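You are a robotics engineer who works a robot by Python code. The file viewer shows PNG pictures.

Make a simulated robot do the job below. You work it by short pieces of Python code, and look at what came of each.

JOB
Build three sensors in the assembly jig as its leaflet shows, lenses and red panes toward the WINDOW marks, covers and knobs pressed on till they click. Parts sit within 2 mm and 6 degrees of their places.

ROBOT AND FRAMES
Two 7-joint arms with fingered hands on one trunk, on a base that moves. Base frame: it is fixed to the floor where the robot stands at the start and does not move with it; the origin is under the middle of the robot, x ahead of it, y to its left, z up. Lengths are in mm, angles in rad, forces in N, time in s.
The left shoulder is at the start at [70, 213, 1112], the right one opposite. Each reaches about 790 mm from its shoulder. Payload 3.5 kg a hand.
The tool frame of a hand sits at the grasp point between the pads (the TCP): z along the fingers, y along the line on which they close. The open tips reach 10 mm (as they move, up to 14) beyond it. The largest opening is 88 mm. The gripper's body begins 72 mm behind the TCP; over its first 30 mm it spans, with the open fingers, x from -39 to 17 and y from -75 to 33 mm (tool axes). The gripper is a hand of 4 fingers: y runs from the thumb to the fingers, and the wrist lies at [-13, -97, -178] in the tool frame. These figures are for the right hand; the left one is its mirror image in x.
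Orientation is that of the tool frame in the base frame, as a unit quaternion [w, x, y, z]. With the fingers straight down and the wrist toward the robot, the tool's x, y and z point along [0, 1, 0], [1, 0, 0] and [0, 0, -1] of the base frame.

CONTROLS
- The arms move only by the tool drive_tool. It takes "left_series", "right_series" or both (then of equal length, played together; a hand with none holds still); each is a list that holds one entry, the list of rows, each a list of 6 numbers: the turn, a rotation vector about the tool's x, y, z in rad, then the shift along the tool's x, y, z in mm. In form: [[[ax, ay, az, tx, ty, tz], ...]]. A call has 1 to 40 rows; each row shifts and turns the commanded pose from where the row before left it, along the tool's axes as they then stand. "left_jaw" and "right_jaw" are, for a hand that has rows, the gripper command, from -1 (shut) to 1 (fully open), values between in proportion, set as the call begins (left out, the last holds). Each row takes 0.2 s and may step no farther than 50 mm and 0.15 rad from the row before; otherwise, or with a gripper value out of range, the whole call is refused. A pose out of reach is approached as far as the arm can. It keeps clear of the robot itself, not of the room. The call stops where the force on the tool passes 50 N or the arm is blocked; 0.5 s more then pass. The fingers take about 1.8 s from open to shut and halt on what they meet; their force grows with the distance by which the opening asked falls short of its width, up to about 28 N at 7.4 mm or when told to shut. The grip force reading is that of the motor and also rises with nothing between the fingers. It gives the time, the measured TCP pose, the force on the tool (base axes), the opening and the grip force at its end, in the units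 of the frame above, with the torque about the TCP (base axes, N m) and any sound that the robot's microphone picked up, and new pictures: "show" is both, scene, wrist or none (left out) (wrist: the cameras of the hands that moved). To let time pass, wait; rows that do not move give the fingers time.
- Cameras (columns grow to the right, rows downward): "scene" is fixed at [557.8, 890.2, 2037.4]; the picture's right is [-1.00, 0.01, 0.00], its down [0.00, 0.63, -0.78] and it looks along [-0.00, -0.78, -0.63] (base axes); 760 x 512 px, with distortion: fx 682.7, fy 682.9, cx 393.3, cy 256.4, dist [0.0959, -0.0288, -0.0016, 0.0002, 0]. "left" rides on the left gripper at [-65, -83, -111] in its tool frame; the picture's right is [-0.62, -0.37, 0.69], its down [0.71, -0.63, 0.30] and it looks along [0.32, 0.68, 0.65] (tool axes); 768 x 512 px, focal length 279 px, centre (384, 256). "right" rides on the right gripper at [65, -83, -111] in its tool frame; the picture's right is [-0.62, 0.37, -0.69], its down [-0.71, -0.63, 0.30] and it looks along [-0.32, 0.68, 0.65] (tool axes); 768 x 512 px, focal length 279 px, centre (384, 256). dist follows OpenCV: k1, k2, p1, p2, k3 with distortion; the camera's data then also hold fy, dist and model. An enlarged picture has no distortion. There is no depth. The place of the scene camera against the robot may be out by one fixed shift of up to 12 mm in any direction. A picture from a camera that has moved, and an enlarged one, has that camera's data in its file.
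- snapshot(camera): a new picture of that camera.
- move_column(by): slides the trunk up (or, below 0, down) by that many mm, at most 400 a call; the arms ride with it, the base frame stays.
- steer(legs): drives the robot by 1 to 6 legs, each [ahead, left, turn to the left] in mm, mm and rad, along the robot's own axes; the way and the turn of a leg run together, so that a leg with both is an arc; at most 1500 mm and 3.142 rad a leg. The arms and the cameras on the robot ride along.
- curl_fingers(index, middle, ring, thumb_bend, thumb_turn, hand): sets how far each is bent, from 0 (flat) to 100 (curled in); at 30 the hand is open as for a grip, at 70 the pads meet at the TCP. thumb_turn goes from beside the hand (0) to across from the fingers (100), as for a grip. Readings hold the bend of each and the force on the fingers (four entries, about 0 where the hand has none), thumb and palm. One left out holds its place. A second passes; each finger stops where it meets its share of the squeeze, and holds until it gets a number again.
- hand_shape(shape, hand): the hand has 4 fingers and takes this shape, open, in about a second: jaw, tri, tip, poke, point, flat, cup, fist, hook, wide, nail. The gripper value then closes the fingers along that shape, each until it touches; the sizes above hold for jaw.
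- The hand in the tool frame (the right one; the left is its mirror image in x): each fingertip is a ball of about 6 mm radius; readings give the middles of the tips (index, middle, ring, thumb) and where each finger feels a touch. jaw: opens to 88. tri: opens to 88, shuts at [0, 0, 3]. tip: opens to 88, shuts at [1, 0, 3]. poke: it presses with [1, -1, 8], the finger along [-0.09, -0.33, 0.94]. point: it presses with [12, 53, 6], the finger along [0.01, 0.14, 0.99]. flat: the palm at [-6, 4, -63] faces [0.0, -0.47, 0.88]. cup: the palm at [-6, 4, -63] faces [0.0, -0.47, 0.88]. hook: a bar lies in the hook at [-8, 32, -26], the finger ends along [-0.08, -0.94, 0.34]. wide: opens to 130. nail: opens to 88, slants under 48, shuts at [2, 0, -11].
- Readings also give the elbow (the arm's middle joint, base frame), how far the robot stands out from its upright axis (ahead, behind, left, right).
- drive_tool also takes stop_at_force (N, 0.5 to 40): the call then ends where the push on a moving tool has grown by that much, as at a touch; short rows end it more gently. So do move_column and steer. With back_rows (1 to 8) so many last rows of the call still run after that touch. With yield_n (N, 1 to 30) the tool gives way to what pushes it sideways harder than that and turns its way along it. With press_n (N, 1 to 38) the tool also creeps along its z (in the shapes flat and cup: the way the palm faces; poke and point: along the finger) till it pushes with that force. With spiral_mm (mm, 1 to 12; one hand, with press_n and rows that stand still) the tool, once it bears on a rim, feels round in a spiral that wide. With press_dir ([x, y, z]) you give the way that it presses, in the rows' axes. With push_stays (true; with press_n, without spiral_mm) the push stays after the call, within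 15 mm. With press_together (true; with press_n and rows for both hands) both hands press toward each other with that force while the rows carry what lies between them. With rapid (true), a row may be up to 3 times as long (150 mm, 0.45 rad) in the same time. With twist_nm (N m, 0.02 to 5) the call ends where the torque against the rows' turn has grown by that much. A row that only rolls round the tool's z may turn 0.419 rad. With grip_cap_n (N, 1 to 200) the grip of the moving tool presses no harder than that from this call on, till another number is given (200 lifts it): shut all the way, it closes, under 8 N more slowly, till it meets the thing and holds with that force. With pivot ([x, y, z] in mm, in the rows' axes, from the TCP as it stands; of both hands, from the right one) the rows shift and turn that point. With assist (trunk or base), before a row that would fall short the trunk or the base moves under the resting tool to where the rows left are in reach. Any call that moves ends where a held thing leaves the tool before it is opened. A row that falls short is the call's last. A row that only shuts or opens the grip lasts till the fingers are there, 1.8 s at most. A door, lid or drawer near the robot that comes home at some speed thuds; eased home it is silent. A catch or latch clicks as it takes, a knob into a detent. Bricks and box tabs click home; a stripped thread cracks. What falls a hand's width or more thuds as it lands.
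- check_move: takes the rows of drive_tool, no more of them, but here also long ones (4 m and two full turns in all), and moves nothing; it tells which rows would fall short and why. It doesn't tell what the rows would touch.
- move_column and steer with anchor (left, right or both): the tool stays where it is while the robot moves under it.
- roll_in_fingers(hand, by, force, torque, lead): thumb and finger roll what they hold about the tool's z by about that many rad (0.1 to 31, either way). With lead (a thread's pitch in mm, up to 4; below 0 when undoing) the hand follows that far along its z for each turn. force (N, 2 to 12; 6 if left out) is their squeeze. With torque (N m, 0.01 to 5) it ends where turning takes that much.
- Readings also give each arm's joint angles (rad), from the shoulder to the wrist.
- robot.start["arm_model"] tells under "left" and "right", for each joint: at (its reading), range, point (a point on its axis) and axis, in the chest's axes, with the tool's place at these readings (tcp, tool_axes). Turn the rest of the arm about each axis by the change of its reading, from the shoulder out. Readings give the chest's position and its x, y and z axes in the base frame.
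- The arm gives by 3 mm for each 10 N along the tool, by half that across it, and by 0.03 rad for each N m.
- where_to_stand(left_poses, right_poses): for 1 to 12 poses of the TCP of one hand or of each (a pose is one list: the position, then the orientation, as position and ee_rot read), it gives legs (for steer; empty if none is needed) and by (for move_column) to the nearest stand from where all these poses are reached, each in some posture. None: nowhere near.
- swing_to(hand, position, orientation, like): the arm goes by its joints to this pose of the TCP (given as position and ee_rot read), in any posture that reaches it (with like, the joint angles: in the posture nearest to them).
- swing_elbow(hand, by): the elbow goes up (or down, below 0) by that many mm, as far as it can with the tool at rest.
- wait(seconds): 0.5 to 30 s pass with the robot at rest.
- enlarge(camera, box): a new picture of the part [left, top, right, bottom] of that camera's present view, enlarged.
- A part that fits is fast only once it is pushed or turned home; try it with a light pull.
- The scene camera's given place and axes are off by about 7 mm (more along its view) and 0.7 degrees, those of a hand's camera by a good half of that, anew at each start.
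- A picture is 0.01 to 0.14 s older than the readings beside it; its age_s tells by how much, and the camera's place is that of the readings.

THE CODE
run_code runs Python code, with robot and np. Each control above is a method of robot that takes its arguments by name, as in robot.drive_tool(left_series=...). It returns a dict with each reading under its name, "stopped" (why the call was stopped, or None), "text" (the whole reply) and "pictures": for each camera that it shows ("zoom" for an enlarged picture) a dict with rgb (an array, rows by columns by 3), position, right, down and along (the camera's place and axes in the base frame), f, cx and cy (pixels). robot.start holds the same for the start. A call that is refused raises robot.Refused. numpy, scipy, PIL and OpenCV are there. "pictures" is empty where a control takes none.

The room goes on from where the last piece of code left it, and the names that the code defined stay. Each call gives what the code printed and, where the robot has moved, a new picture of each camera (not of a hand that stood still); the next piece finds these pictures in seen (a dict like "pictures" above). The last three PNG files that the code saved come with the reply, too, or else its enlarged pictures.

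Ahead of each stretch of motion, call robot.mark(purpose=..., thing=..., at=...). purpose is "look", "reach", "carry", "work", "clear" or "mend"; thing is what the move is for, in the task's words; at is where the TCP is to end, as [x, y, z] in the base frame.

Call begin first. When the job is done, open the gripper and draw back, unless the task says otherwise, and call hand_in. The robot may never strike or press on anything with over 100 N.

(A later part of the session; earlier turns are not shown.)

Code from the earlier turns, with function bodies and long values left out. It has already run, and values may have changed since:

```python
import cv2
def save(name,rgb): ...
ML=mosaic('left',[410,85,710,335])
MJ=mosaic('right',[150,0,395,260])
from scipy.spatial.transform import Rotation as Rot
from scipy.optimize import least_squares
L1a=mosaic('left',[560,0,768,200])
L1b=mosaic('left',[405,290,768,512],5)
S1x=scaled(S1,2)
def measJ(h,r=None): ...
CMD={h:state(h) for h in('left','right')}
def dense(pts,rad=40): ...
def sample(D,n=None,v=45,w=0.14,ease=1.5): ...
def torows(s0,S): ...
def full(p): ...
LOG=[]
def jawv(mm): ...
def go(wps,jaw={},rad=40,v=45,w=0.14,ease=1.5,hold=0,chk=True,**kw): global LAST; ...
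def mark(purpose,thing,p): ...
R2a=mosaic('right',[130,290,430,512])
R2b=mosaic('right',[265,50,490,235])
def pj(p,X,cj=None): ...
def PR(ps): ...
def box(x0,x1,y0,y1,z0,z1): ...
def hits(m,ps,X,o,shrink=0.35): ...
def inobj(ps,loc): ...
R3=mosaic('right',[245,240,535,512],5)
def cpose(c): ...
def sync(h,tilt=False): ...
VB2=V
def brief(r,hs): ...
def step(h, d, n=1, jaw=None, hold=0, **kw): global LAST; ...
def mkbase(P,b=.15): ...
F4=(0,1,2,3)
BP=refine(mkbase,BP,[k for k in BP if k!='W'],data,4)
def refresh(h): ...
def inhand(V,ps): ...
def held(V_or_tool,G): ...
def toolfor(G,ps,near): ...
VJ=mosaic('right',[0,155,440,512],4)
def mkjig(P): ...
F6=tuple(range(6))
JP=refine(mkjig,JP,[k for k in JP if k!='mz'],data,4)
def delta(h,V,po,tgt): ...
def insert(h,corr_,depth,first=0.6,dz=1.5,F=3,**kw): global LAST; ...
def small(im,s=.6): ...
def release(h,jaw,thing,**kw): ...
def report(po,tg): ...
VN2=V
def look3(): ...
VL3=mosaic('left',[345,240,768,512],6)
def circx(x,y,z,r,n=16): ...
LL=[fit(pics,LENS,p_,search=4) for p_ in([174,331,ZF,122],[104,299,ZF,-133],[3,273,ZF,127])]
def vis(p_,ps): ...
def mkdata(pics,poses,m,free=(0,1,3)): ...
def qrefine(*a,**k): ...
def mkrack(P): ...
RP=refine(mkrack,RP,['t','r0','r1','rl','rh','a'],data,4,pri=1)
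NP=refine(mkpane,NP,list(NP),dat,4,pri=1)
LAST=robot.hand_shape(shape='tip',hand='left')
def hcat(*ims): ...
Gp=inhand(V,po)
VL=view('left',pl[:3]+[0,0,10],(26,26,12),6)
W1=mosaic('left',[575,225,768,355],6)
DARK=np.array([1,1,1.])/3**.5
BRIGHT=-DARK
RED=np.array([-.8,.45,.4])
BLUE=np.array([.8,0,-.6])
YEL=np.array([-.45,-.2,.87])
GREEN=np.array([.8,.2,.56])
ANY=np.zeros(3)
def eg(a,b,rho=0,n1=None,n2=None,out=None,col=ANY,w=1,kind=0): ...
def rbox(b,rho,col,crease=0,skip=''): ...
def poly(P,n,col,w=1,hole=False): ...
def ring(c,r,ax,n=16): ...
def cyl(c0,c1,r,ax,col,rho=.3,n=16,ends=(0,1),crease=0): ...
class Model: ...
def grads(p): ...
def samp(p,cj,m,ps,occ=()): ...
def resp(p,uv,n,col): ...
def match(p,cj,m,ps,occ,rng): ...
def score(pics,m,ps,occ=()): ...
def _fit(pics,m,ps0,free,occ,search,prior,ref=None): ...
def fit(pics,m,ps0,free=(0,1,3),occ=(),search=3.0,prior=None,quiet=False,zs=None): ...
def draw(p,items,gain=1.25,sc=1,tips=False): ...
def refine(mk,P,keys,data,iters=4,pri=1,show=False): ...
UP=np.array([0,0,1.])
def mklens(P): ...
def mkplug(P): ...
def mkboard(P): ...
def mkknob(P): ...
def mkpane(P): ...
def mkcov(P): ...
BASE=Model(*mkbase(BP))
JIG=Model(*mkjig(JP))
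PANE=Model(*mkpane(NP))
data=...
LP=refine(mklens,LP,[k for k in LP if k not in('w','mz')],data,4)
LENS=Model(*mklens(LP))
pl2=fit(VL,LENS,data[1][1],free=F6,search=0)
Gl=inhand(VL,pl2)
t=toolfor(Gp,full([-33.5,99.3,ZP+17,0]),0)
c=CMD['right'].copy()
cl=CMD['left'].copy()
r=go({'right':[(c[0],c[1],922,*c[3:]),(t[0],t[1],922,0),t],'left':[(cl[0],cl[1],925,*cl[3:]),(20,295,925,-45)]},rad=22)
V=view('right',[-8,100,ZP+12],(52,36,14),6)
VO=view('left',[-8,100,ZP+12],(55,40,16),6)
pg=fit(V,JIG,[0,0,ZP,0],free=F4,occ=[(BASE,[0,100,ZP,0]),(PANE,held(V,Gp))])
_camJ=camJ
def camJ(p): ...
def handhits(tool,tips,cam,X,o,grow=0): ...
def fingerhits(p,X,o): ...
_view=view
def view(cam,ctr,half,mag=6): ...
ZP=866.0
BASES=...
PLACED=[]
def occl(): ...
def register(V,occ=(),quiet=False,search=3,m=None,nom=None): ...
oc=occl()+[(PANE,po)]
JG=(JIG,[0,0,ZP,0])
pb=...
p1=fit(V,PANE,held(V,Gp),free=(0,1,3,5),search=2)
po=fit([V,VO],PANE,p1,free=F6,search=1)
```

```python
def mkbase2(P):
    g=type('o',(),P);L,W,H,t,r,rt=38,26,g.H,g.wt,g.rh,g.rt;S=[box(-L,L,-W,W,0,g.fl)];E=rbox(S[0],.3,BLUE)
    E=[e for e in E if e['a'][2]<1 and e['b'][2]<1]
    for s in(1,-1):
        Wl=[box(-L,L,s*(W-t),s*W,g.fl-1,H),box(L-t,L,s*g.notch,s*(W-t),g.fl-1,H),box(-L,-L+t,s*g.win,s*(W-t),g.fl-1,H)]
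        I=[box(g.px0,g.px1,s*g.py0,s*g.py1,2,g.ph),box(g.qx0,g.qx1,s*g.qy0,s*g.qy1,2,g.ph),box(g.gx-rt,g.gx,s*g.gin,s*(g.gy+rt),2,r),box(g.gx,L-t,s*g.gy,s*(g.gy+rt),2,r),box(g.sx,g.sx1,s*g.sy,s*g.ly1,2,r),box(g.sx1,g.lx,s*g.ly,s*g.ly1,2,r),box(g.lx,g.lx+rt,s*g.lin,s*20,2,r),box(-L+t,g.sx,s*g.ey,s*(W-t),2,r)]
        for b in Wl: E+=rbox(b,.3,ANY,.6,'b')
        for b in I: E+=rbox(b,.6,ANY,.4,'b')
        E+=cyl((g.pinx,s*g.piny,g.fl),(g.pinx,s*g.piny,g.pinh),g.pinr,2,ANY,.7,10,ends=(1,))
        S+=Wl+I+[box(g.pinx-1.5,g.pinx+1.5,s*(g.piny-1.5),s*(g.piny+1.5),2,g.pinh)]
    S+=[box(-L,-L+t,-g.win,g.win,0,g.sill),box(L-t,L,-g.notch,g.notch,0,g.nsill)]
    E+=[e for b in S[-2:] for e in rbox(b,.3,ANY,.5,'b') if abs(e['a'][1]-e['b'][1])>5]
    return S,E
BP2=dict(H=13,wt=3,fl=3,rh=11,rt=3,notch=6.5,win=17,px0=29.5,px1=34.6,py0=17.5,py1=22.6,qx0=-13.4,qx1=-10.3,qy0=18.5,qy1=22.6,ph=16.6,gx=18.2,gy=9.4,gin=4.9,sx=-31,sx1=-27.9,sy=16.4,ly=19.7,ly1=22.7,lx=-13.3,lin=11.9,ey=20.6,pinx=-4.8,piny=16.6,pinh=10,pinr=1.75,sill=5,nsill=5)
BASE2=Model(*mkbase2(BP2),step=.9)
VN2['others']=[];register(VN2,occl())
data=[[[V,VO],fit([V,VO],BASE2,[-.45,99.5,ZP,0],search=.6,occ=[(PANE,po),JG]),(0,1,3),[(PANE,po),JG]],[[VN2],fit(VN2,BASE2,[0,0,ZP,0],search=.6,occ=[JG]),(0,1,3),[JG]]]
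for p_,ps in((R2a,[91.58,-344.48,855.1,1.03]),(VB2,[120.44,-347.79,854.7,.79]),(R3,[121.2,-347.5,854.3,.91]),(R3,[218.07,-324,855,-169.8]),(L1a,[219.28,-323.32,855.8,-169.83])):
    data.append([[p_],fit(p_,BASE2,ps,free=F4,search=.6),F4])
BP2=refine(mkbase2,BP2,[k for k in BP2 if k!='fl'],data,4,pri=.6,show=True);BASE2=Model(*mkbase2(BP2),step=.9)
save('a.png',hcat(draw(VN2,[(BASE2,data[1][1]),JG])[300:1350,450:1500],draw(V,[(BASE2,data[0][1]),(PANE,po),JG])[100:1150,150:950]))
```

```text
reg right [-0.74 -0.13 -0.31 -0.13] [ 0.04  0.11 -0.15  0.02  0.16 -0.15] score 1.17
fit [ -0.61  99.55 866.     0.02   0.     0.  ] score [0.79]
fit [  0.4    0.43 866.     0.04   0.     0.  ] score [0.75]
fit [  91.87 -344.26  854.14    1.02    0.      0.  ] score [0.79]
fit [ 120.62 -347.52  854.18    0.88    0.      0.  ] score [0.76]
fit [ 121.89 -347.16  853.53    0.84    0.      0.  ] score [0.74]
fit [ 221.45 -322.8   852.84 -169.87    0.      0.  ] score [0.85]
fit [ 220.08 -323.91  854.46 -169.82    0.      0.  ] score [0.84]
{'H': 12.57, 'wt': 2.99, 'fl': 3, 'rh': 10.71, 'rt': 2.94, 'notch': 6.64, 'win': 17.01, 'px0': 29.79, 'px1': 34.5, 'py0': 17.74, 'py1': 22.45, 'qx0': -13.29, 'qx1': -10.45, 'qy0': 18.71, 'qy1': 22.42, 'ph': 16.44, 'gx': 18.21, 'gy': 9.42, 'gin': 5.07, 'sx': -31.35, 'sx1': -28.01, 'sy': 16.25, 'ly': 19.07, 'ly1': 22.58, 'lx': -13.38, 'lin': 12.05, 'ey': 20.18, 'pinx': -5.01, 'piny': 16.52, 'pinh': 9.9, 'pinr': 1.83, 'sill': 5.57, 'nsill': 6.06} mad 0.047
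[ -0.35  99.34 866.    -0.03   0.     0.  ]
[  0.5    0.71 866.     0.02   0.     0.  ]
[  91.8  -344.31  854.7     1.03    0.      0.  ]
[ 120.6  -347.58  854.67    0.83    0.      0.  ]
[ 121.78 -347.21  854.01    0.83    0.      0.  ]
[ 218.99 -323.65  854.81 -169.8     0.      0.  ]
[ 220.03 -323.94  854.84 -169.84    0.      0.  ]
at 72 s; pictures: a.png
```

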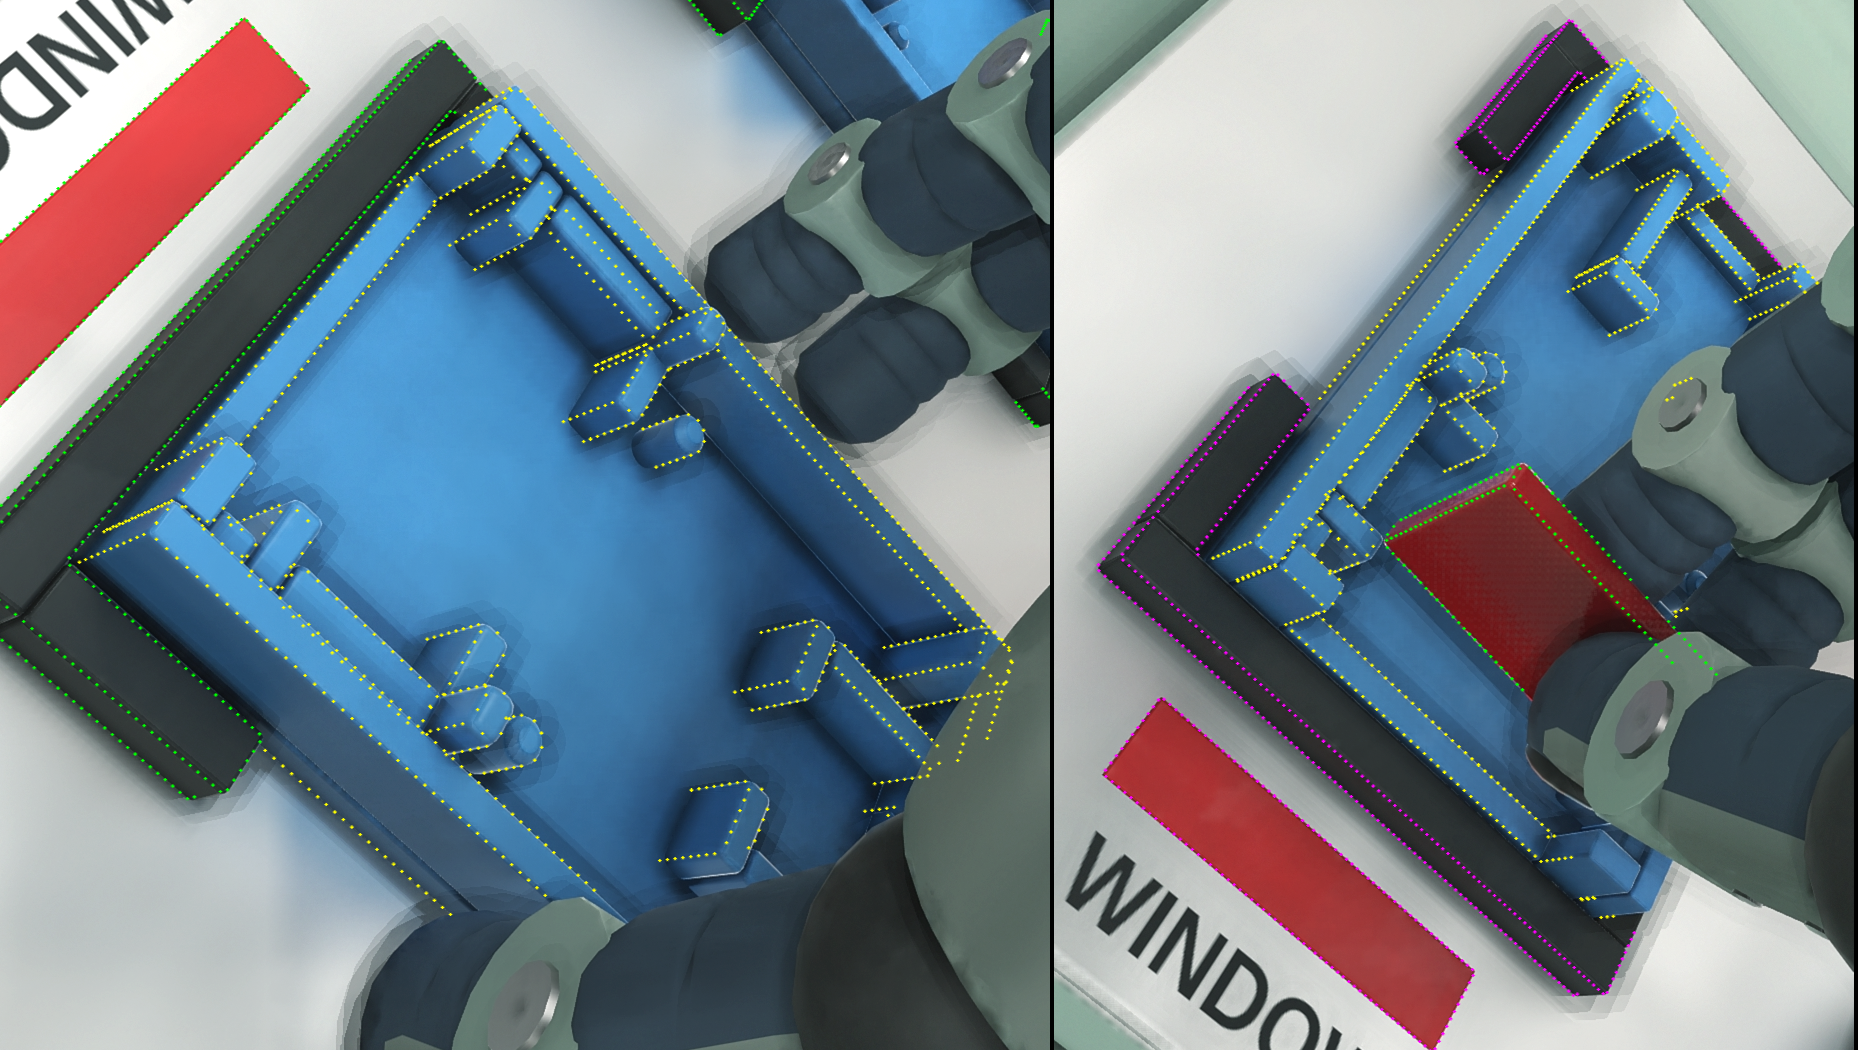

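```python
def mkjig2(P):
    g=type('o',(),P);S=[];E=[]
    for Y in(100,0,-100):
        for s in(1,-1):
            B=[box(s*g.ix,s*g.ox,Y-g.oy,Y+g.oy,0,g.h),box(s*g.ax,s*g.ix,Y+g.iy,Y+g.oy,0,g.h),box(s*g.ax,s*g.ix,Y-g.iy,Y-g.oy,0,g.h)]
            S+=B
            for b in B: E+=rbox(b,.45,DARK)
        E+=poly([(x,Y+y,g.mz) for x,y in((g.m0,-g.mw),(g.m1,-g.mw),(g.m1,g.mw),(g.m0,g.mw))],UP,np.array([0,.7,.7]))
    for x in(60,-60):
        for y in(150,-150): E+=poly(ring((x,y,g.sz),g.sr,2,12),UP,DARK,.5)
    return S,E
JP2=dict(h=5,ix=38.5,ox=43.5,iy=26.5,oy=31.5,ax=20,m0=-56,m1=-48,mw=20,mz=.2,sz=1.4,sr=1.4)
JIG2=Model(*mkjig2(JP2),step=.9)
data=[]
for p_,oc_ in((R2b,[]),(L1b,[]),(MJ,[]),(S1x,[]),(VJ,[(BASE,[-.93,98.72,876.33,0])]),(VN2,occl()),(V,occl()+[(PANE,po)]),(VO,occl()+[(PANE,po)])):
    data.append([[p_],fit(p_,JIG2,[0,0,ZP,0],free=F4,search=2.5,occ=oc_,quiet=True),F6,oc_])
JP2=refine(mkjig2,JP2,list(JP2),data,4,pri=.4,show=True);JIG=Model(*mkjig2(JP2),step=.9);JG=(JIG,[0,0,ZP,0])
register(VN2,occl());register(V,occl()+[(PANE,po)]);register(VO,occl()+[(PANE,po)])
fit(VN2,BASE2,[0,0,ZP,0],free=F4,search=.6,occ=[JG])
for pics in([V],[VO],[V,VO]): pb=fit(pics,BASE2,[-.45,99.5,ZP,0],free=F4,occ=[(PANE,po),JG],search=.6)
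```

```text
{'h': 4.83, 'ix': 38.56, 'ox': 43.44, 'iy': 26.57, 'oy': 31.46, 'ax': 20.09, 'm0': -55.98, 'm1': -48.0, 'mw': 20.03, 'mz': 0.07, 'sz': 1.41, 'sr': 1.48} mad 0.033
[ -0.18   0.41 866.39   0.     0.03  -0.09]
[  0.03   0.06 866.24   0.01   0.    -0.08]
[  0.08  -0.1  867.12   0.05   0.07  -0.04]
[  0.06  -0.17 866.57  -0.01  -0.02  -0.07]
[ -1.81   1.35 865.59  -0.12   0.11   0.01]
[  0.04   0.04 865.95   0.01  -0.05   0.06]
[  0.17  -0.1  865.8    0.05   0.    -0.06]
[ -0.03   0.07 866.07  -0.02  -0.05   0.14]
  reg right [-0.68 -0.01 -0.46 -0.11] [ 0.02  0.03 -0.04  0.01  0.1  -0.08] score 1.19
  reg right [-0.08  0.01  0.02 -0.09] [ 0.02  0.   -0.02  0.01  0.02 -0.03] score 1.01
  reg left [-0.29 -0.92  1.46  0.05] [ 0.05 -0.13 -0.02  0.01 -0.05 -0.06] score 1.17
fit [  0.41   0.58 866.14   0.03   0.     0.  ] score [0.8]
fit [ -0.34  99.42 866.05  -0.05   0.     0.  ] score [0.9]
fit [ -0.35  99.11 866.01   0.02   0.     0.  ] score [0.91]
fit [ -0.47  99.47 866.25  -0.06   0.     0.  ] score [0.9]
at 72 s; pictures: none, as the robot has not moved
```

```python
for H0 in(12.6,13.0):
    Q=dict(BP2);dH=H0-Q['H']
    for k in('H','rh','ph','pinh','sill','nsill'): Q[k]+=dH
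    m=Model(*mkbase2(Q),step=.9)
    data=[[[V,VO],fit([V,VO],m,[-.45,99.5,ZP,0],search=.6,occ=[(PANE,po),JG]),(0,1,3),[(PANE,po),JG]],[[VN2],fit(VN2,m,[0,0,ZP,0],search=.6,occ=[JG]),(0,1,3),[JG]]]
    for p_,ps in((R2a,[91.8,-344.3,854.7-dH,1.03]),(VB2,[120.6,-347.58,854.67-dH,.83]),(R3,[121.78,-347.2,854.0-dH,.83]),(R3,[219,-323.65,854.8-dH,-169.8]),(L1a,[220,-323.9,854.84-dH,-169.83])):
        data.append([[p_],fit(p_,m,ps,free=F4,search=0,quiet=True),F4])
    Q=refine(mkbase2,Q,[k for k in Q if k not in('fl',)],data,4,pri=.6);print(data[0][1],data[1][1]);m=Model(*mkbase2(Q),step=.9)
    for pics in([V],[VO],[V,VO]): pb=fit(pics,m,[-.45,99.5,ZP,0],free=F4,occ=[(PANE,po),JG],search=.6)
    fit(VN2,m,[0,0,ZP,0],free=F4,search=.6,occ=[JG])
```

```text
fit [ -0.38  99.38 866.    -0.08   0.     0.  ] score [0.88]
fit [  0.45   0.66 866.     0.03   0.     0.  ] score [0.79]
{'H': 12.69, 'wt': 2.98, 'fl': 3, 'rh': 10.85, 'rt': 2.94, 'notch': 6.65, 'win': 17.01, 'px0': 29.79, 'px1': 34.5, 'py0': 17.75, 'py1': 22.46, 'qx0': -13.3, 'qx1': -10.47, 'qy0': 18.72, 'qy1': 22.45, 'ph': 16.56, 'gx': 18.2, 'gy': 9.42, 'gin': 5.07, 'sx': -31.3, 'sx1': -28.05, 'sy': 16.19, 'ly': 19.08, 'ly1': 22.5, 'lx': -13.39, 'lin': 12.06, 'ey': 20.16, 'pinx': -5.01, 'piny': 16.53, 'pinh': 10.03, 'pinr': 1.83, 'sill': 5.72, 'nsill': 6.2} mad 0.048
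[ -0.42  99.41 866.    -0.06   0.     0.  ] [  0.42   0.6  866.     0.02   0.     0.  ]
fit [ -0.34  99.41 865.92  -0.06   0.     0.  ] score [0.89]
fit [ -0.34  99.07 865.86   0.04   0.     0.  ] score [0.91]
fit [ -0.46  99.46 866.11  -0.05   0.     0.  ] score [0.9]
fit [  0.42   0.59 866.01   0.02   0.     0.  ] score [0.8]
fit [ -0.55  99.55 866.    -0.03   0.     0.  ] score [0.89]
fit [  0.3    0.39 866.     0.02   0.     0.  ] score [0.78]
{'H': 12.69, 'wt': 2.98, 'fl': 3, 'rh': 10.85, 'rt': 2.94, 'notch': 6.64, 'win': 17.01, 'px0': 29.79, 'px1': 34.51, 'py0': 17.75, 'py1': 22.46, 'qx0': -13.31, 'qx1': -10.47, 'qy0': 18.73, 'qy1': 22.44, 'ph': 16.56, 'gx': 18.2, 'gy': 9.42, 'gin': 5.07, 'sx': -31.3, 'sx1': -28.05, 'sy': 16.19, 'ly': 19.08, 'ly1': 22.5, 'lx': -13.39, 'lin': 12.06, 'ey': 20.17, 'pinx': -5.01, 'piny': 16.52, 'pinh': 10.03, 'pinr': 1.83, 'sill': 5.72, 'nsill': 6.2} mad 0.048
[ -0.42  99.41 866.    -0.06   0.     0.  ] [  0.42   0.6  866.     0.02   0.     0.  ]
fit [ -0.34  99.41 865.92  -0.06   0.     0.  ] score [0.9]
fit [ -0.34  99.07 865.87   0.03   0.     0.  ] score [0.91]
fit [ -0.46  99.46 866.11  -0.06   0.     0.  ] score [0.9]
fit [  0.42   0.59 866.01   0.02   0.     0.  ] score [0.8]
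at 72 s; pictures: none, as the robot has not moved
```

```python
BP2=Q;BASE=Model(*mkbase2(BP2),step=.9)
BASES={100:np.array([-.43,99.45,ZP,-.05,0,0]),0:np.array([.42,.55,ZP,0,0,0]),-100:np.array([-.2,-100.1,ZP,0,0,0])}
LOC={'pane':(-33.1,0),'lens':(-20.7,0),'board':(2.3,0),'plug':(26.6,0),'cover':(0,0)}
def target(kind,Y,z): b=BASES[Y]; return np.r_[inobj(b,[*LOC[kind],z]),b[3],0,0]
def look(h,kind,m,G,Y,second=None,search=1.2,prior=None,half=(52,36,14),free=F6,show=True,extra=(),zc=12):
    V=view(h,[-6,Y,ZP+zc],half,6); p0=held(V,G); oc=occl()+[(m,p0)]+list(extra)
    pics=[register(V,oc)]; p0=held(V,G); oc[len(occl())]=(m,p0)
    if second:
        VO=view(second,[-6,Y,ZP+zc],(half[0]+3,half[1]+4,half[2]+2),6); pics.append(register(VO,oc))
    oo=[JG]+[(BASE,b) for y,b in BASES.items() if y!=Y]+PLACED+list(extra)
    BASES[Y]=fit(pics,BASE,BASES[Y],free=(0,1,3),occ=oo+[(m,p0)],search=0,quiet=True); print('  base',BASES[Y][:4])
    oo+=[(BASE,BASES[Y])]
    po=fit(pics,m,p0,free=free,search=search,occ=oo,prior=prior)
    off=report(po,target(kind,Y,0)); print('   inhand',inhand(V,po)[0],np.degrees(Rot.from_matrix(G[1].T@inhand(V,po)[1]).as_rotvec()))
    if show:
        ims=[]
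        for p in pics:
            im=draw(p,[(m,po),JG,(BASE,BASES[Y])]+PLACED,gain=1.25 if p['cam']!='left' else 1.5); u,v=pj(p,po[:3]+[0,0,6]).astype(int); R_=430 if kind!='cover' else 700
            ims.append(im[max(0,v-R_):v+R_,max(0,u-R_):u+R_])
        im=hcat(*ims); save('a.png',im if im.shape[1]<1800 else small(im,1800/im.shape[1]))
    return V,po,off,pics
po=fit([V,VO],PANE,po,free=F6,search=.6); G=inhand(V,po)
d=delta('right',V,po,target('pane',100,14.6));print(d)
r=step('right',d,2,hold=1)
V,po,off,pics=look('right','pane',PANE,G,100,'left')
```

```text
fit [-33.41  98.33 884.85  -3.68  -1.49   3.02] score [0.84]
[-0.89  0.85 -4.2   3.6  -3.12  1.28]
right t=72.7 at [-33.59 100.43 895.47   3.43  -2.79   1.26] err [ 0.    0.92  1.2  -0.18  0.33 -0.02] F [-0.13  0.05  0.1 ] gap 1.3 grip 6.5 ff [2.5, 3.0, 0.0, 0.0, 5.5, 0.0]
  reg right [-0.51  0.03 -0.03 -0.04] [ 0.05 -0.01 -0.    0.01 -0.   -0.06] score 1.20
  reg left [ 0.09  0.2   1.43 -0.06] [ 0.18 -0.4  -0.17  0.05 -0.08 -0.19] score 1.21
  base [ -0.41  99.41 866.    -0.09]
fit [-33.71 100.7  880.16  -0.25  -0.32   0.45] score [0.83]
   OFF [-0.2   1.23 14.16] yaw -0.16 tilt [-0.32  0.45]
   inhand [ 0.   -1.28 15.35] [-0.07  0.3   0.24]
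at 73 s; pictures: scene, right, a.png
```

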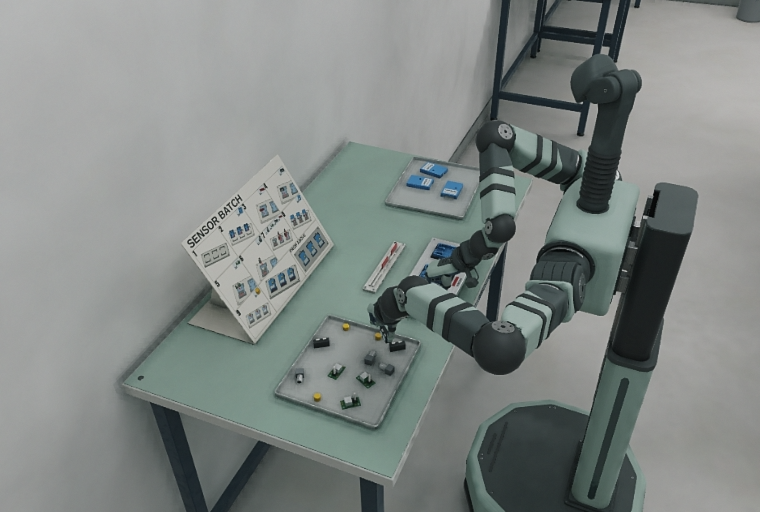

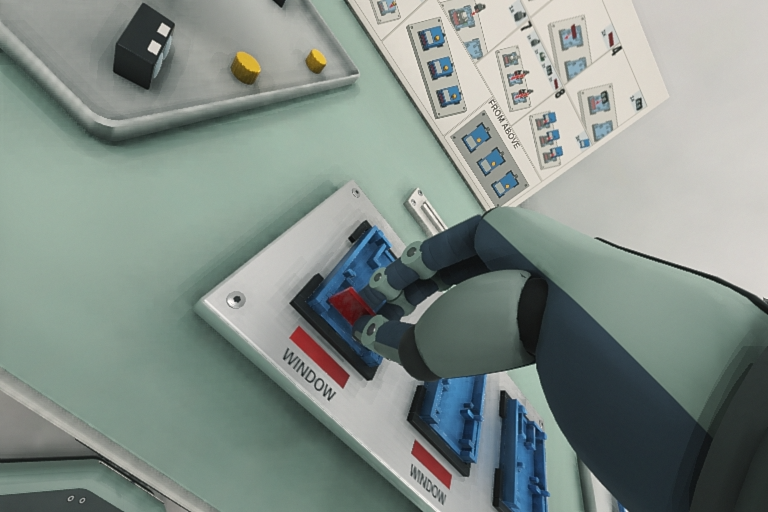

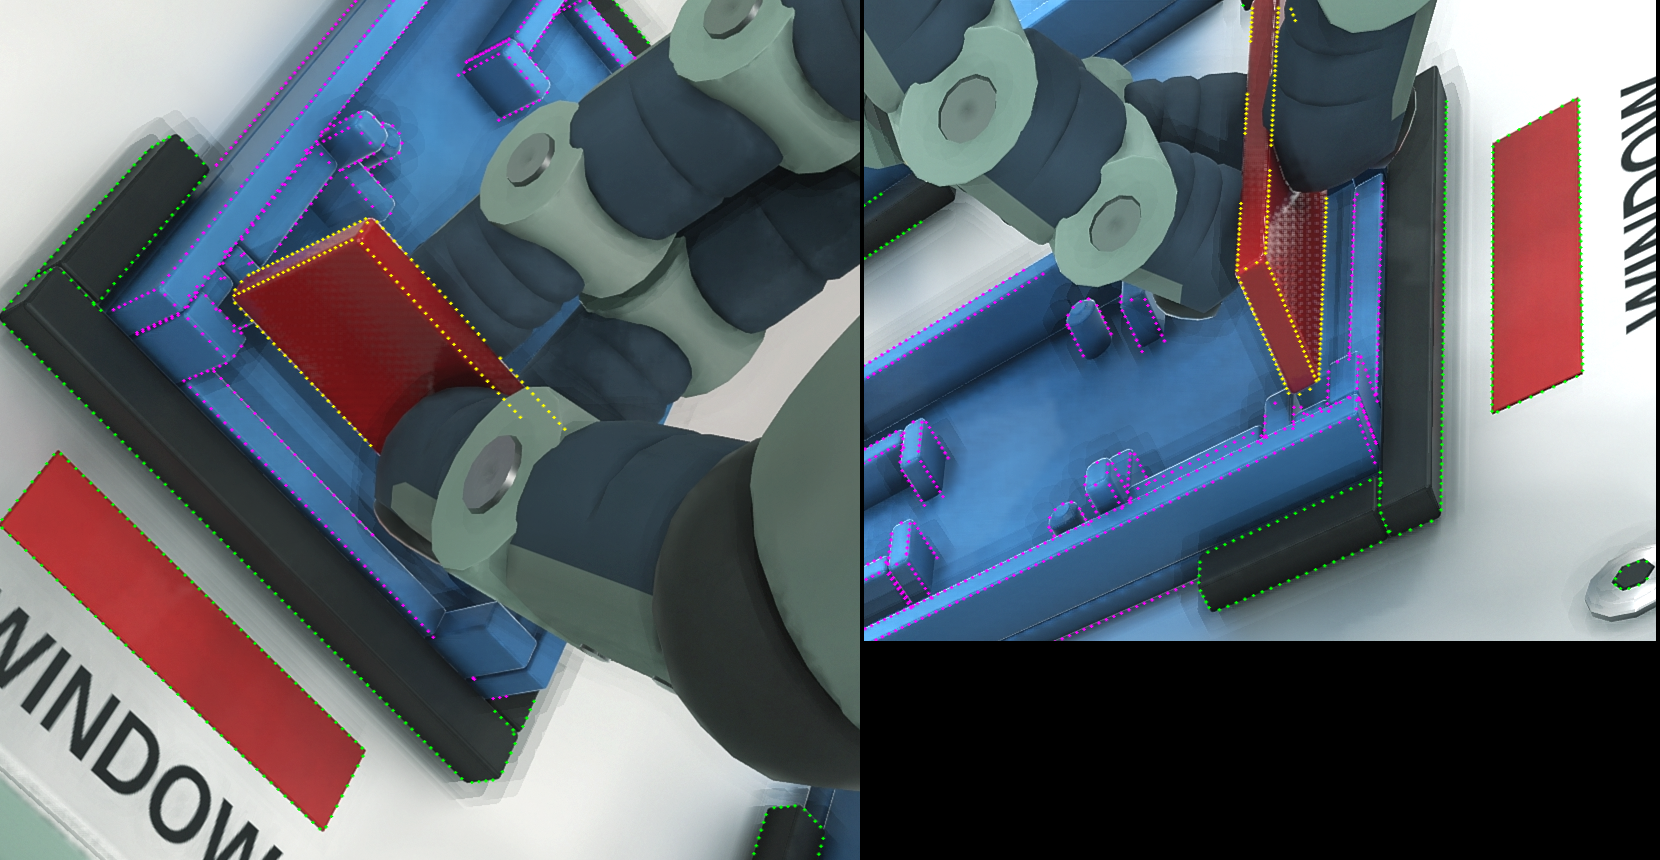

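```python
G=inhand(V,po)
r=insert('right',[-off[0]+.15,-off[1],0,.15],off[2]-11.7,first=.5,dz=2,F=2)
V,po,off,pics=look('right','pane',PANE,G,100,'left')
```

```text
right t=73.5 at [-32.91  98.5  893.25   3.65  -3.     1.39] err [ 0.33  0.23  1.45 -0.1   0.12  0.11] F [0.88 1.01 0.3 ] gap 1.3 grip 6.1 ff [2.5, 3.0, 0.0, 0.0, 5.6, 0.0]
moved [ 0.68 -1.93 -2.22  0.22 -0.21  0.13]
  reg right [-0.21 -0.08 -0.03 -0.14] [ 0.02  0.02 -0.09  0.02  0.09 -0.03] score 1.19
  reg left [ 0.29  0.17  1.36 -0.06] [ 0.18 -0.41 -0.18  0.05 -0.08 -0.18] score 1.21
  base [ -0.42  99.42 866.    -0.1 ]
fit [-33.54  98.87 877.95   0.01  -0.33   0.35] score [0.76]
   OFF [-0.02 -0.6  11.95] yaw 0.11 tilt [-0.33  0.35]
   inhand [ 0.03 -1.39 15.25] [-0.06  0.13 -0.06]
at 73 s; pictures: scene, a.png
```

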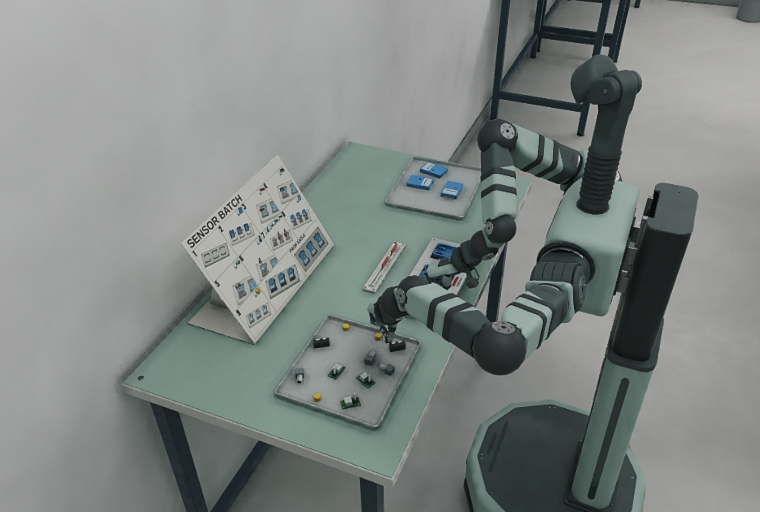

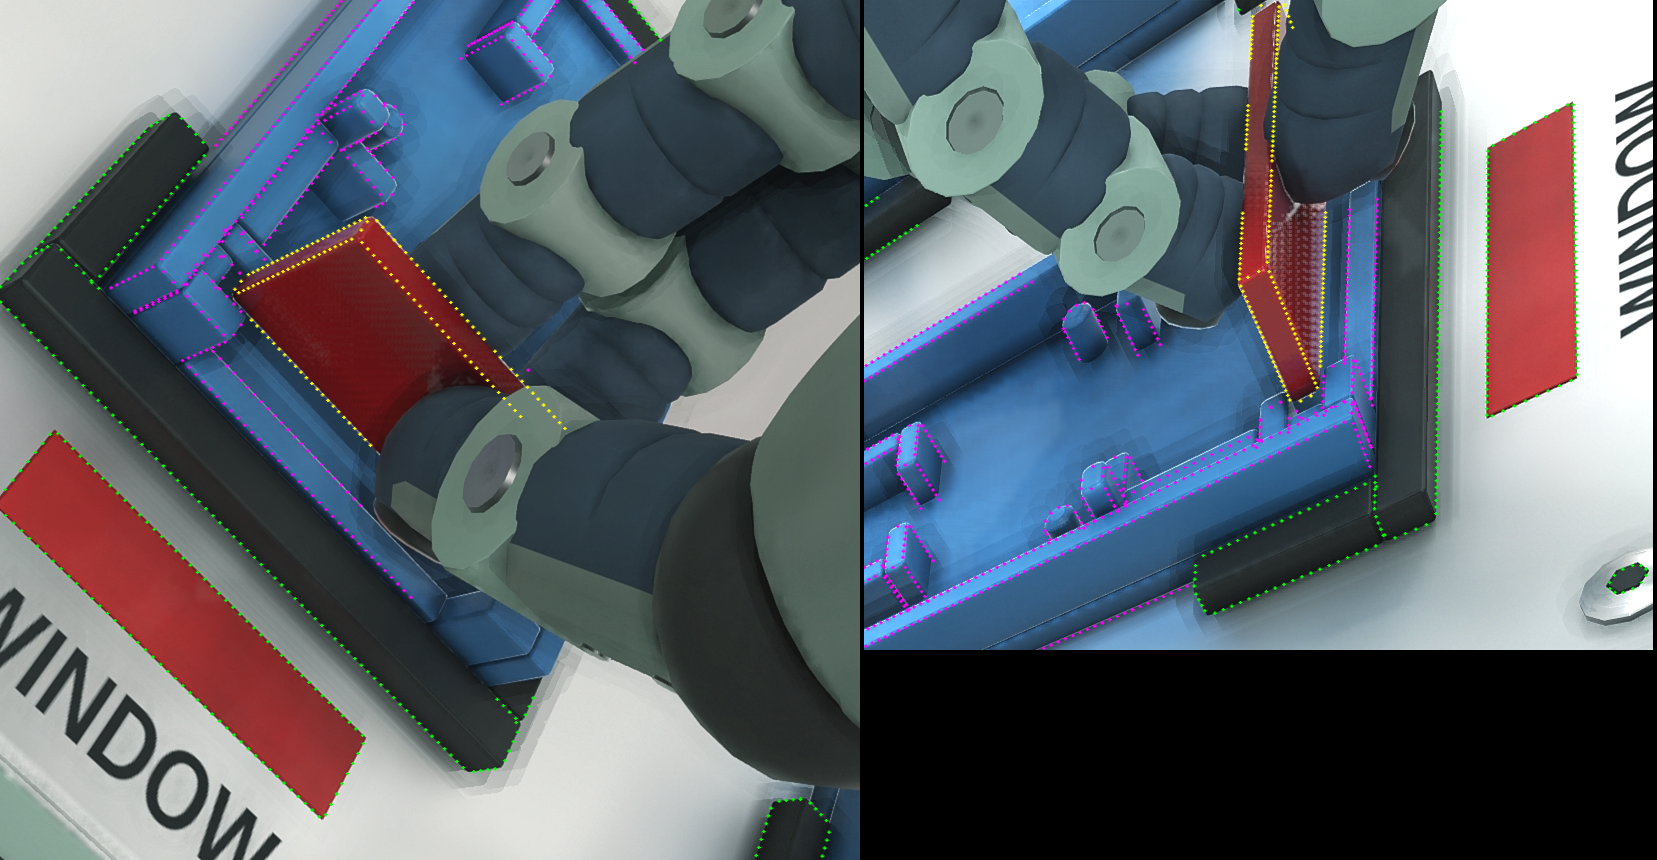

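```python
def enter(h,c,zs,F=2,**kw):
    global LAST
    c=full(np.array(c,float)); c[2]=0; S=[CMD[h]+c+[0,0,-z,0,0,0] for z in zs]
    r=robot.drive_tool(**{h+'_series':[torows(CMD[h],S)]},stop_at_force=F,**kw); LAST=r; CMD[h]=S[-1]
    r2=dict(r); r2['text']='\n'.join(l for l in r['text'].split('\n') if not l.startswith('stopped')); r2['stopped']=r['stopped'] and r['stopped'][:45]; brief(r2,[h]); return r
def zrows(z0,mouth,bottom,over=.8):
    # depths for a part whose foot is at z0: slow through the mouth, quicker inside, slow at the end
    zs=[min(.2,max(0,z0-mouth-.5))]
    while z0-zs[-1]>bottom-over:
        z=z0-zs[-1]; zs.append(zs[-1]+(.7 if z>mouth-1.2 and z<mouth+1.6 else (1.0 if z<bottom+2 else (1.8 if z<=mouth-1.2 else min(2.5,max(.7,z-mouth-1))))))
    return zs
G=inhand(V,po)
r=enter('right',[0,.55,0,0],zrows(off[2],10.85,3))
V,po,off,pics=look('right','pane',PANE,G,100,'left')
```

```text
right t=76.1 at [-32.2   99.3  885.22   3.7   -3.01   1.34] err [ 1.05  0.48  4.11 -0.05  0.11  0.06] F [-0.07 -0.89  0.3 ] gap 1.4 grip 5.8 ff [2.6, 3.2, 0.0, 0.0, 5.8, 0.0]
STOPPED stopped in row 10 (right hand): the force on 
  reg right [ 0.01 -0.07  0.04 -0.07] [ 0.07  0.01 -0.05  0.03  0.05 -0.07] score 1.12
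  reg left [ 0.13  0.26  1.49 -0.06] [ 0.19 -0.49 -0.25  0.05 -0.08 -0.19] score 1.18
  base [ -0.01  99.63 866.    -0.1 ]
fit [-33.33  99.72 869.64  -0.34  -0.04   2.45] score [0.79]
   OFF [-0.22  0.03  3.64] yaw -0.24 tilt [-0.04  2.45]
   inhand [ 0.08 -1.78 15.48] [ 0.3   2.07 -0.32]
at 76 s; pictures: scene, right, a.png
```

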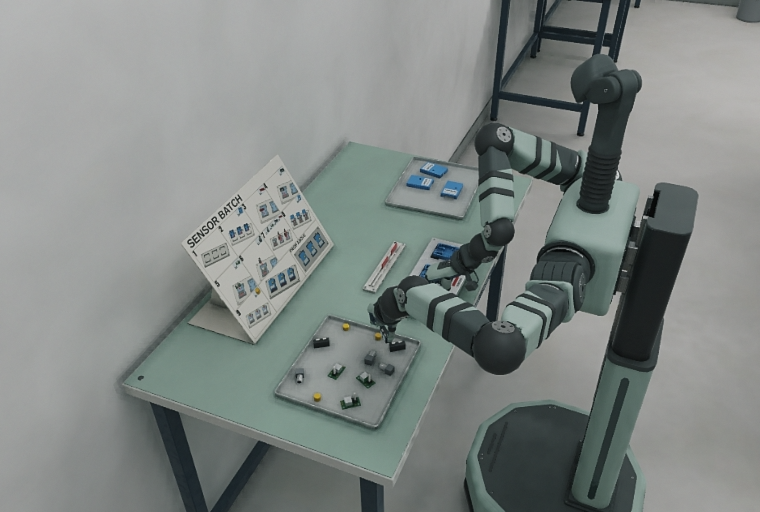

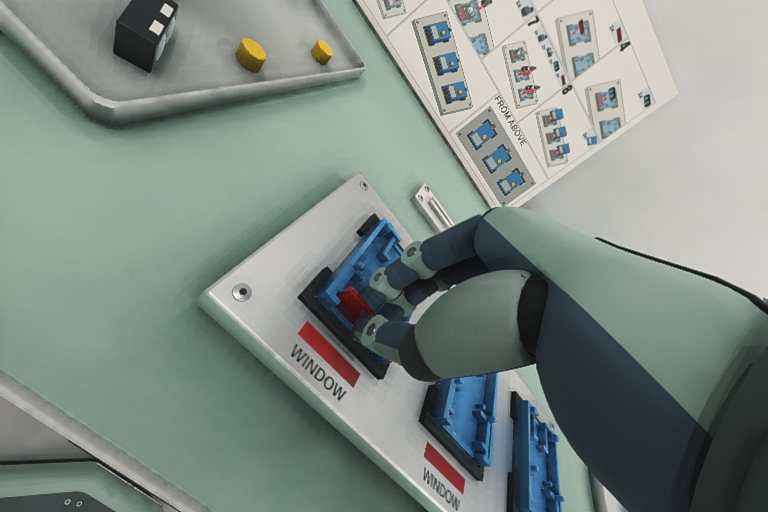

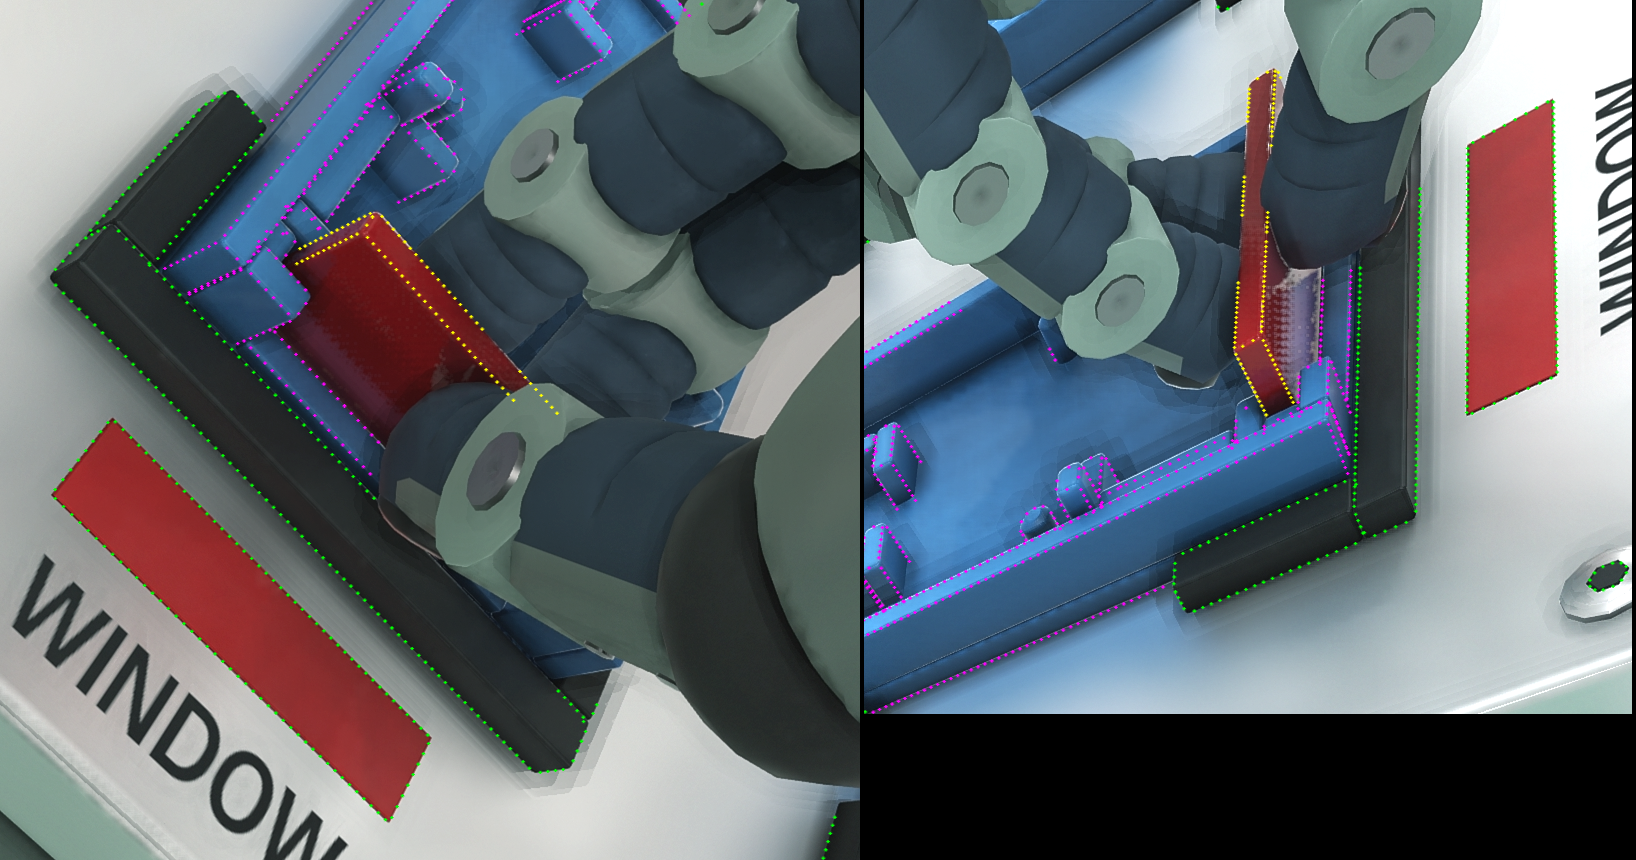

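```python
def plan(wps,rad=40,own=True,delay={},**k):
    D={h:dense([CMD[h]]+[full(p) for p in w],rad[h] if isinstance(rad,dict) else rad) for h,w in wps.items()}
    R={h:[[0.]*6]*delay.get(h,0)+torows(CMD[h],sample(d,**k)) for h,d in D.items()}
    n=max(len(r) for r in R.values())
    return {h:r+[[0.]*6]*(n-len(r)) for h,r in R.items()}
def go(wps,jaw={},rad=40,v=45,w=0.14,ease=1.5,hold=0,delay={},dry=False,**kw):
    global LAST
    R=plan(wps,rad=rad,v=v,w=w,ease=ease,delay=delay)
    for h in R: R[h]=R[h]+[[0.]*6]*hold
    c=robot.check_move(**{h+'_series':[R[h]] for h in R})
    if dry: print(len(R[h]),[l for l in c['text'].split('\n') if 'fingertips' not in l]); return
    if 'every row is in reach' not in c['text']: print('NOT MOVED:',c['text']); raise RuntimeError('reach')
    a={h+'_series':[R[h]] for h in R}; a.update({h+'_jaw':jawv(j) for h,j in jaw.items()})
    r=robot.drive_tool(**a,**kw); LAST=r
    for h in wps: CMD[h]=full(np.array(wps[h][-1],float))
    LOG.append((wps,r)); brief(r,wps); return r
release('right',15,'red pane')
V,po,off,pics=look('right','pane',PANE,inhand(V,po),100,'left')
PLACED.append((PANE,po)); SEAT={('pane',100):po}
VL=view('left',held(measJ('left'),Gl)[:3]+[0,0,9],(26,26,12),6)
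p=fit(VL,LENS,held(VL,Gl),free=F6,search=1.5); print(inhand(VL,p)[0],Gl[0]); Gl=inhand(VL,p)
sync('left');sync('right');c=CMD['right'].copy();cl=CMD['left'].copy()
t=toolfor(Gl,target('lens',100,25),90);print(t)
PARK=(-50,-150,925,50)
WP={'right':[(c[0],c[1],925,*c[3:]),PARK],'left':[(t[0],t[1],930,*t[3:]),t]}
go(WP,rad=20,delay={'left':3},dry=True)
```

```text
right t=77.6 at [-32.18  99.3  885.03   3.71  -3.01   1.34] err [ 1.06  0.48  3.92 -0.04  0.1   0.06] F [ 0.67 -0.59 -0.1 ] gap 16.9 grip 0.2 ff [0.0, 0.0, 0.0, 0.0, 0.0, 0.0]
  reg right [-0.03 -0.08  0.01 -0.06] [ 0.06 -0.   -0.06  0.02  0.04 -0.07] score 1.09
  reg left [ 0.22  0.15  1.36 -0.06] [ 0.24 -0.42 -0.16  0.08 -0.09 -0.2 ] score 0.99
  base [ -0.    99.64 866.    -0.09]
fit [-33.3   99.73 869.54  -0.08  -0.04   0.31] score [0.87]
   OFF [-0.2   0.04  3.54] yaw 0.01 tilt [-0.04  0.31]
   inhand [ 0.08 -1.81 15.44] [-0.01 -2.12  0.25]
fit [  21.87  298.29  910.64 -134.61   -0.83   -0.64] score [1.5]
[ 1.08  0.21 16.  ] [ 1.    0.51 16.54]
[-19.41  99.23 906.98  89.51  -0.8    0.8 ]
22 ['right hand would fall short: row 5, 6, 7, 8 (row 5: joint 4 at its end (1 is at the shoulder); short by 9.0 mm and 0.017 rad; the last pose is in reach with the trunk moved by -50.0 mm; with assist the robot looks for a place from which the rows are in reach)']
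at 78 s; pictures: scene, right, a.png
```

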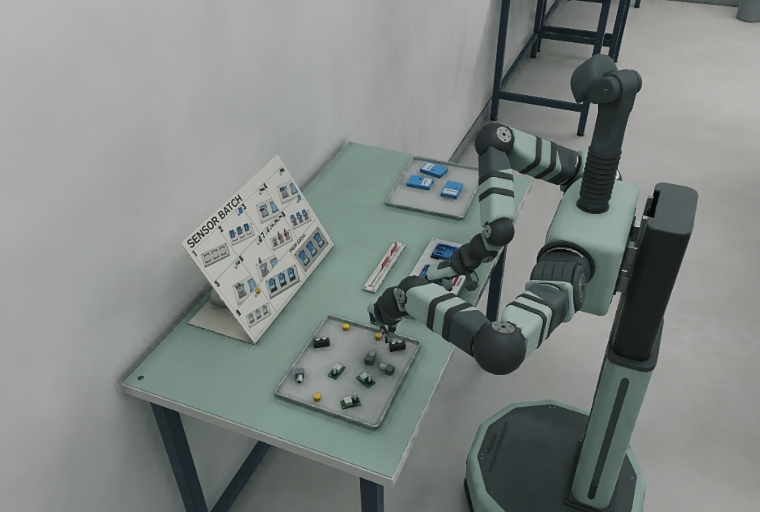

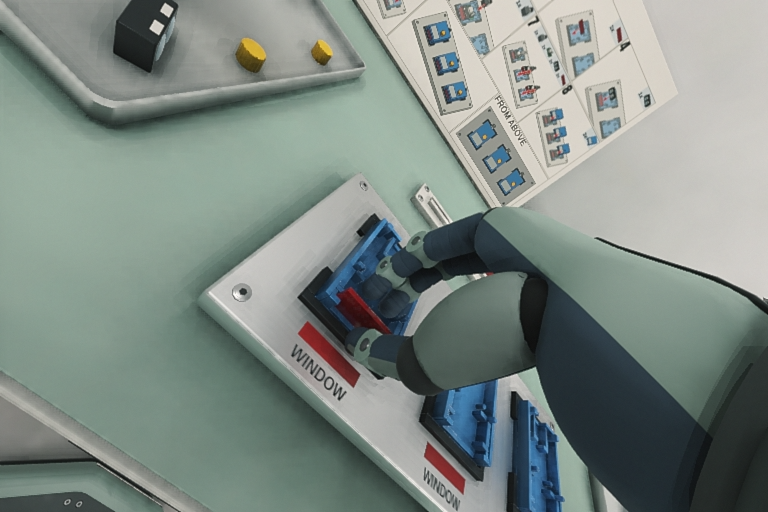

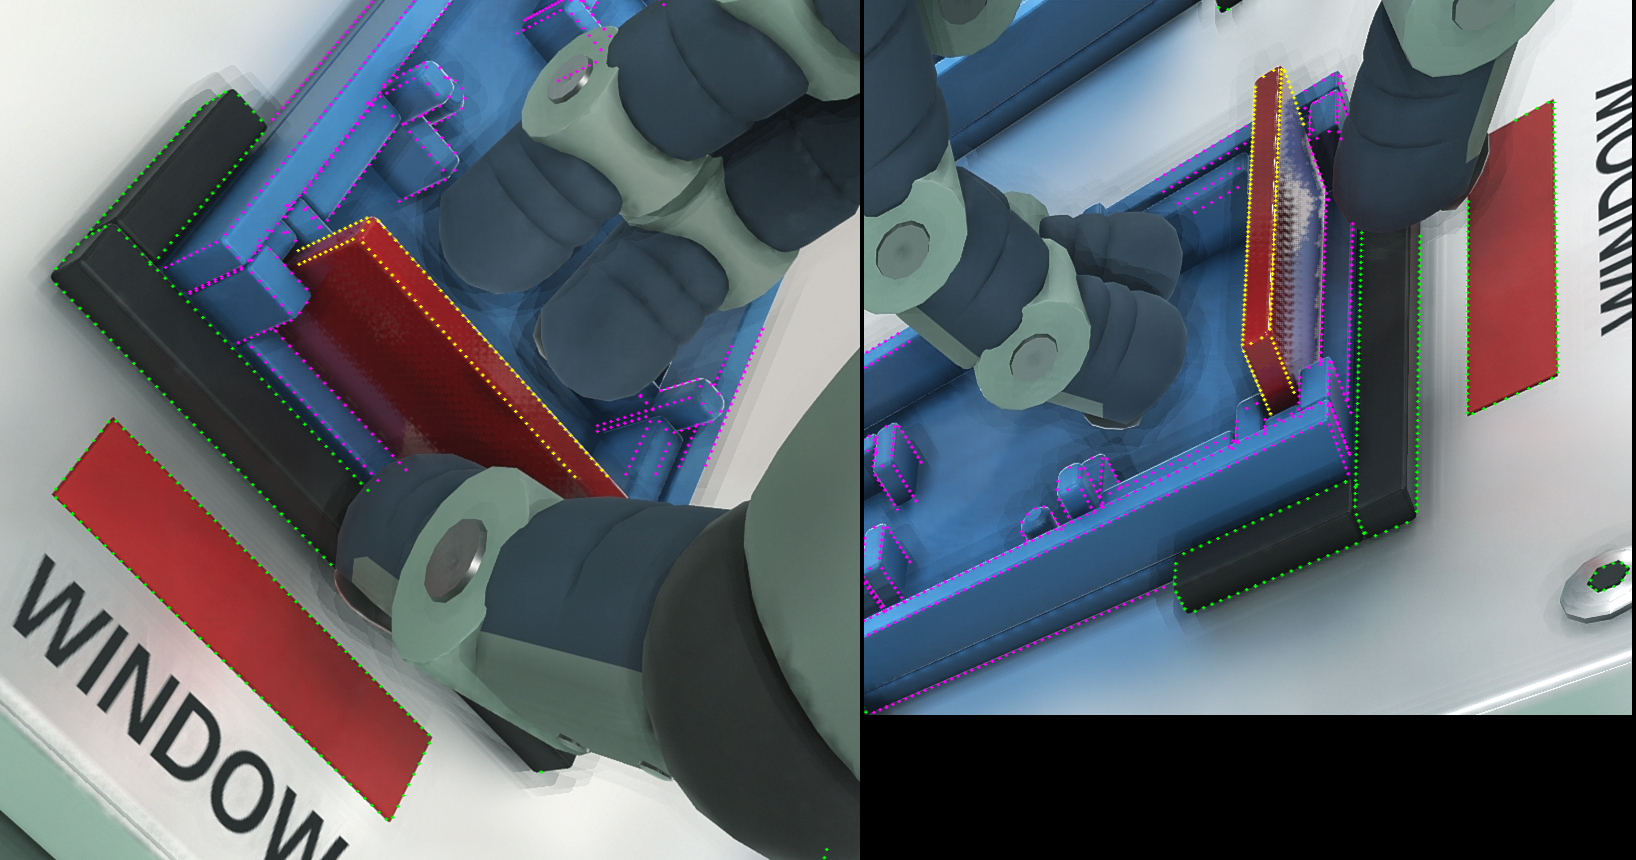

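```python
for PARK in[(-30,-160,925,55),(-15,-160,925,55),(0,-160,925,58),(20,-160,925,60)]:
    WP={'right':[(c[0],c[1],925,*c[3:]),PARK],'left':[(t[0],t[1],930,*t[3:]),t]}
    R=plan(WP,rad=20,delay={'left':3}); cm=robot.check_move(**{h+'_series':[R[h]] for h in R}); print(PARK,cm['text'][:200])
    if 'every row is in reach' in cm['text']: break
mark('carry','lens block',t-[0,0,20,0,0,0])
r=go(WP,rad=20,delay={'left':3})
V,po,off,pics=look('left','lens',LENS,Gl,100,'right',search=2)
```

```text
(-30, -160, 925, 55) every row is in reach
left fingertips at the last pose, as now bent (base frame): [[483.0, -364.0, 903.0], [468.0, -385.0, 955.0], [454.0, -381.0, 961.0], [466.0, -406.0, 904.0]]
right fingertips at t
right t=83.2 at [ -29.36 -159.14  923.67   55.     -0.21    0.13] err [ 0.64  0.86 -1.33  0.   -0.21  0.13] F [ 0.72  0.62 -0.6 ] gap 17.3 grip 0.0 ff [0.0, 0.1, 0.1, 0.0, 0.0, 0.1]
left t=83.2 at [-20.5   96.35 905.67  89.45  -0.93   0.78] err [-1.09 -2.88 -1.31 -0.06 -0.14 -0.02] F [-0.26 -0.43 -0.1 ] gap 34.3 grip 7.3 ff [6.6, 0.0, 0.1, 0.0, 6.6, 0.0]
  reg left [-1.8  -2.45  0.21  0.02] [-0.04  0.03 -0.2   0.02  0.09 -0.02] score 1.01
  reg right [-0.89  0.74 -0.65 -0.  ] [ 0.06  0.12 -0.13  0.02  0.06  0.  ] score 1.10
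  base [  0.03  99.85 866.    -0.03]
fit [-20.24  99.71 889.21  -0.47   0.41   0.49] score [1.36 1.36 0.79]
   OFF [ 0.44 -0.15 23.21] yaw -0.44 tilt [0.41 0.49]
   inhand [ 1.44  0.61 16.35] [ 0.36  0.5  -0.28]
at 83 s; pictures: scene, right, left, a.png
```

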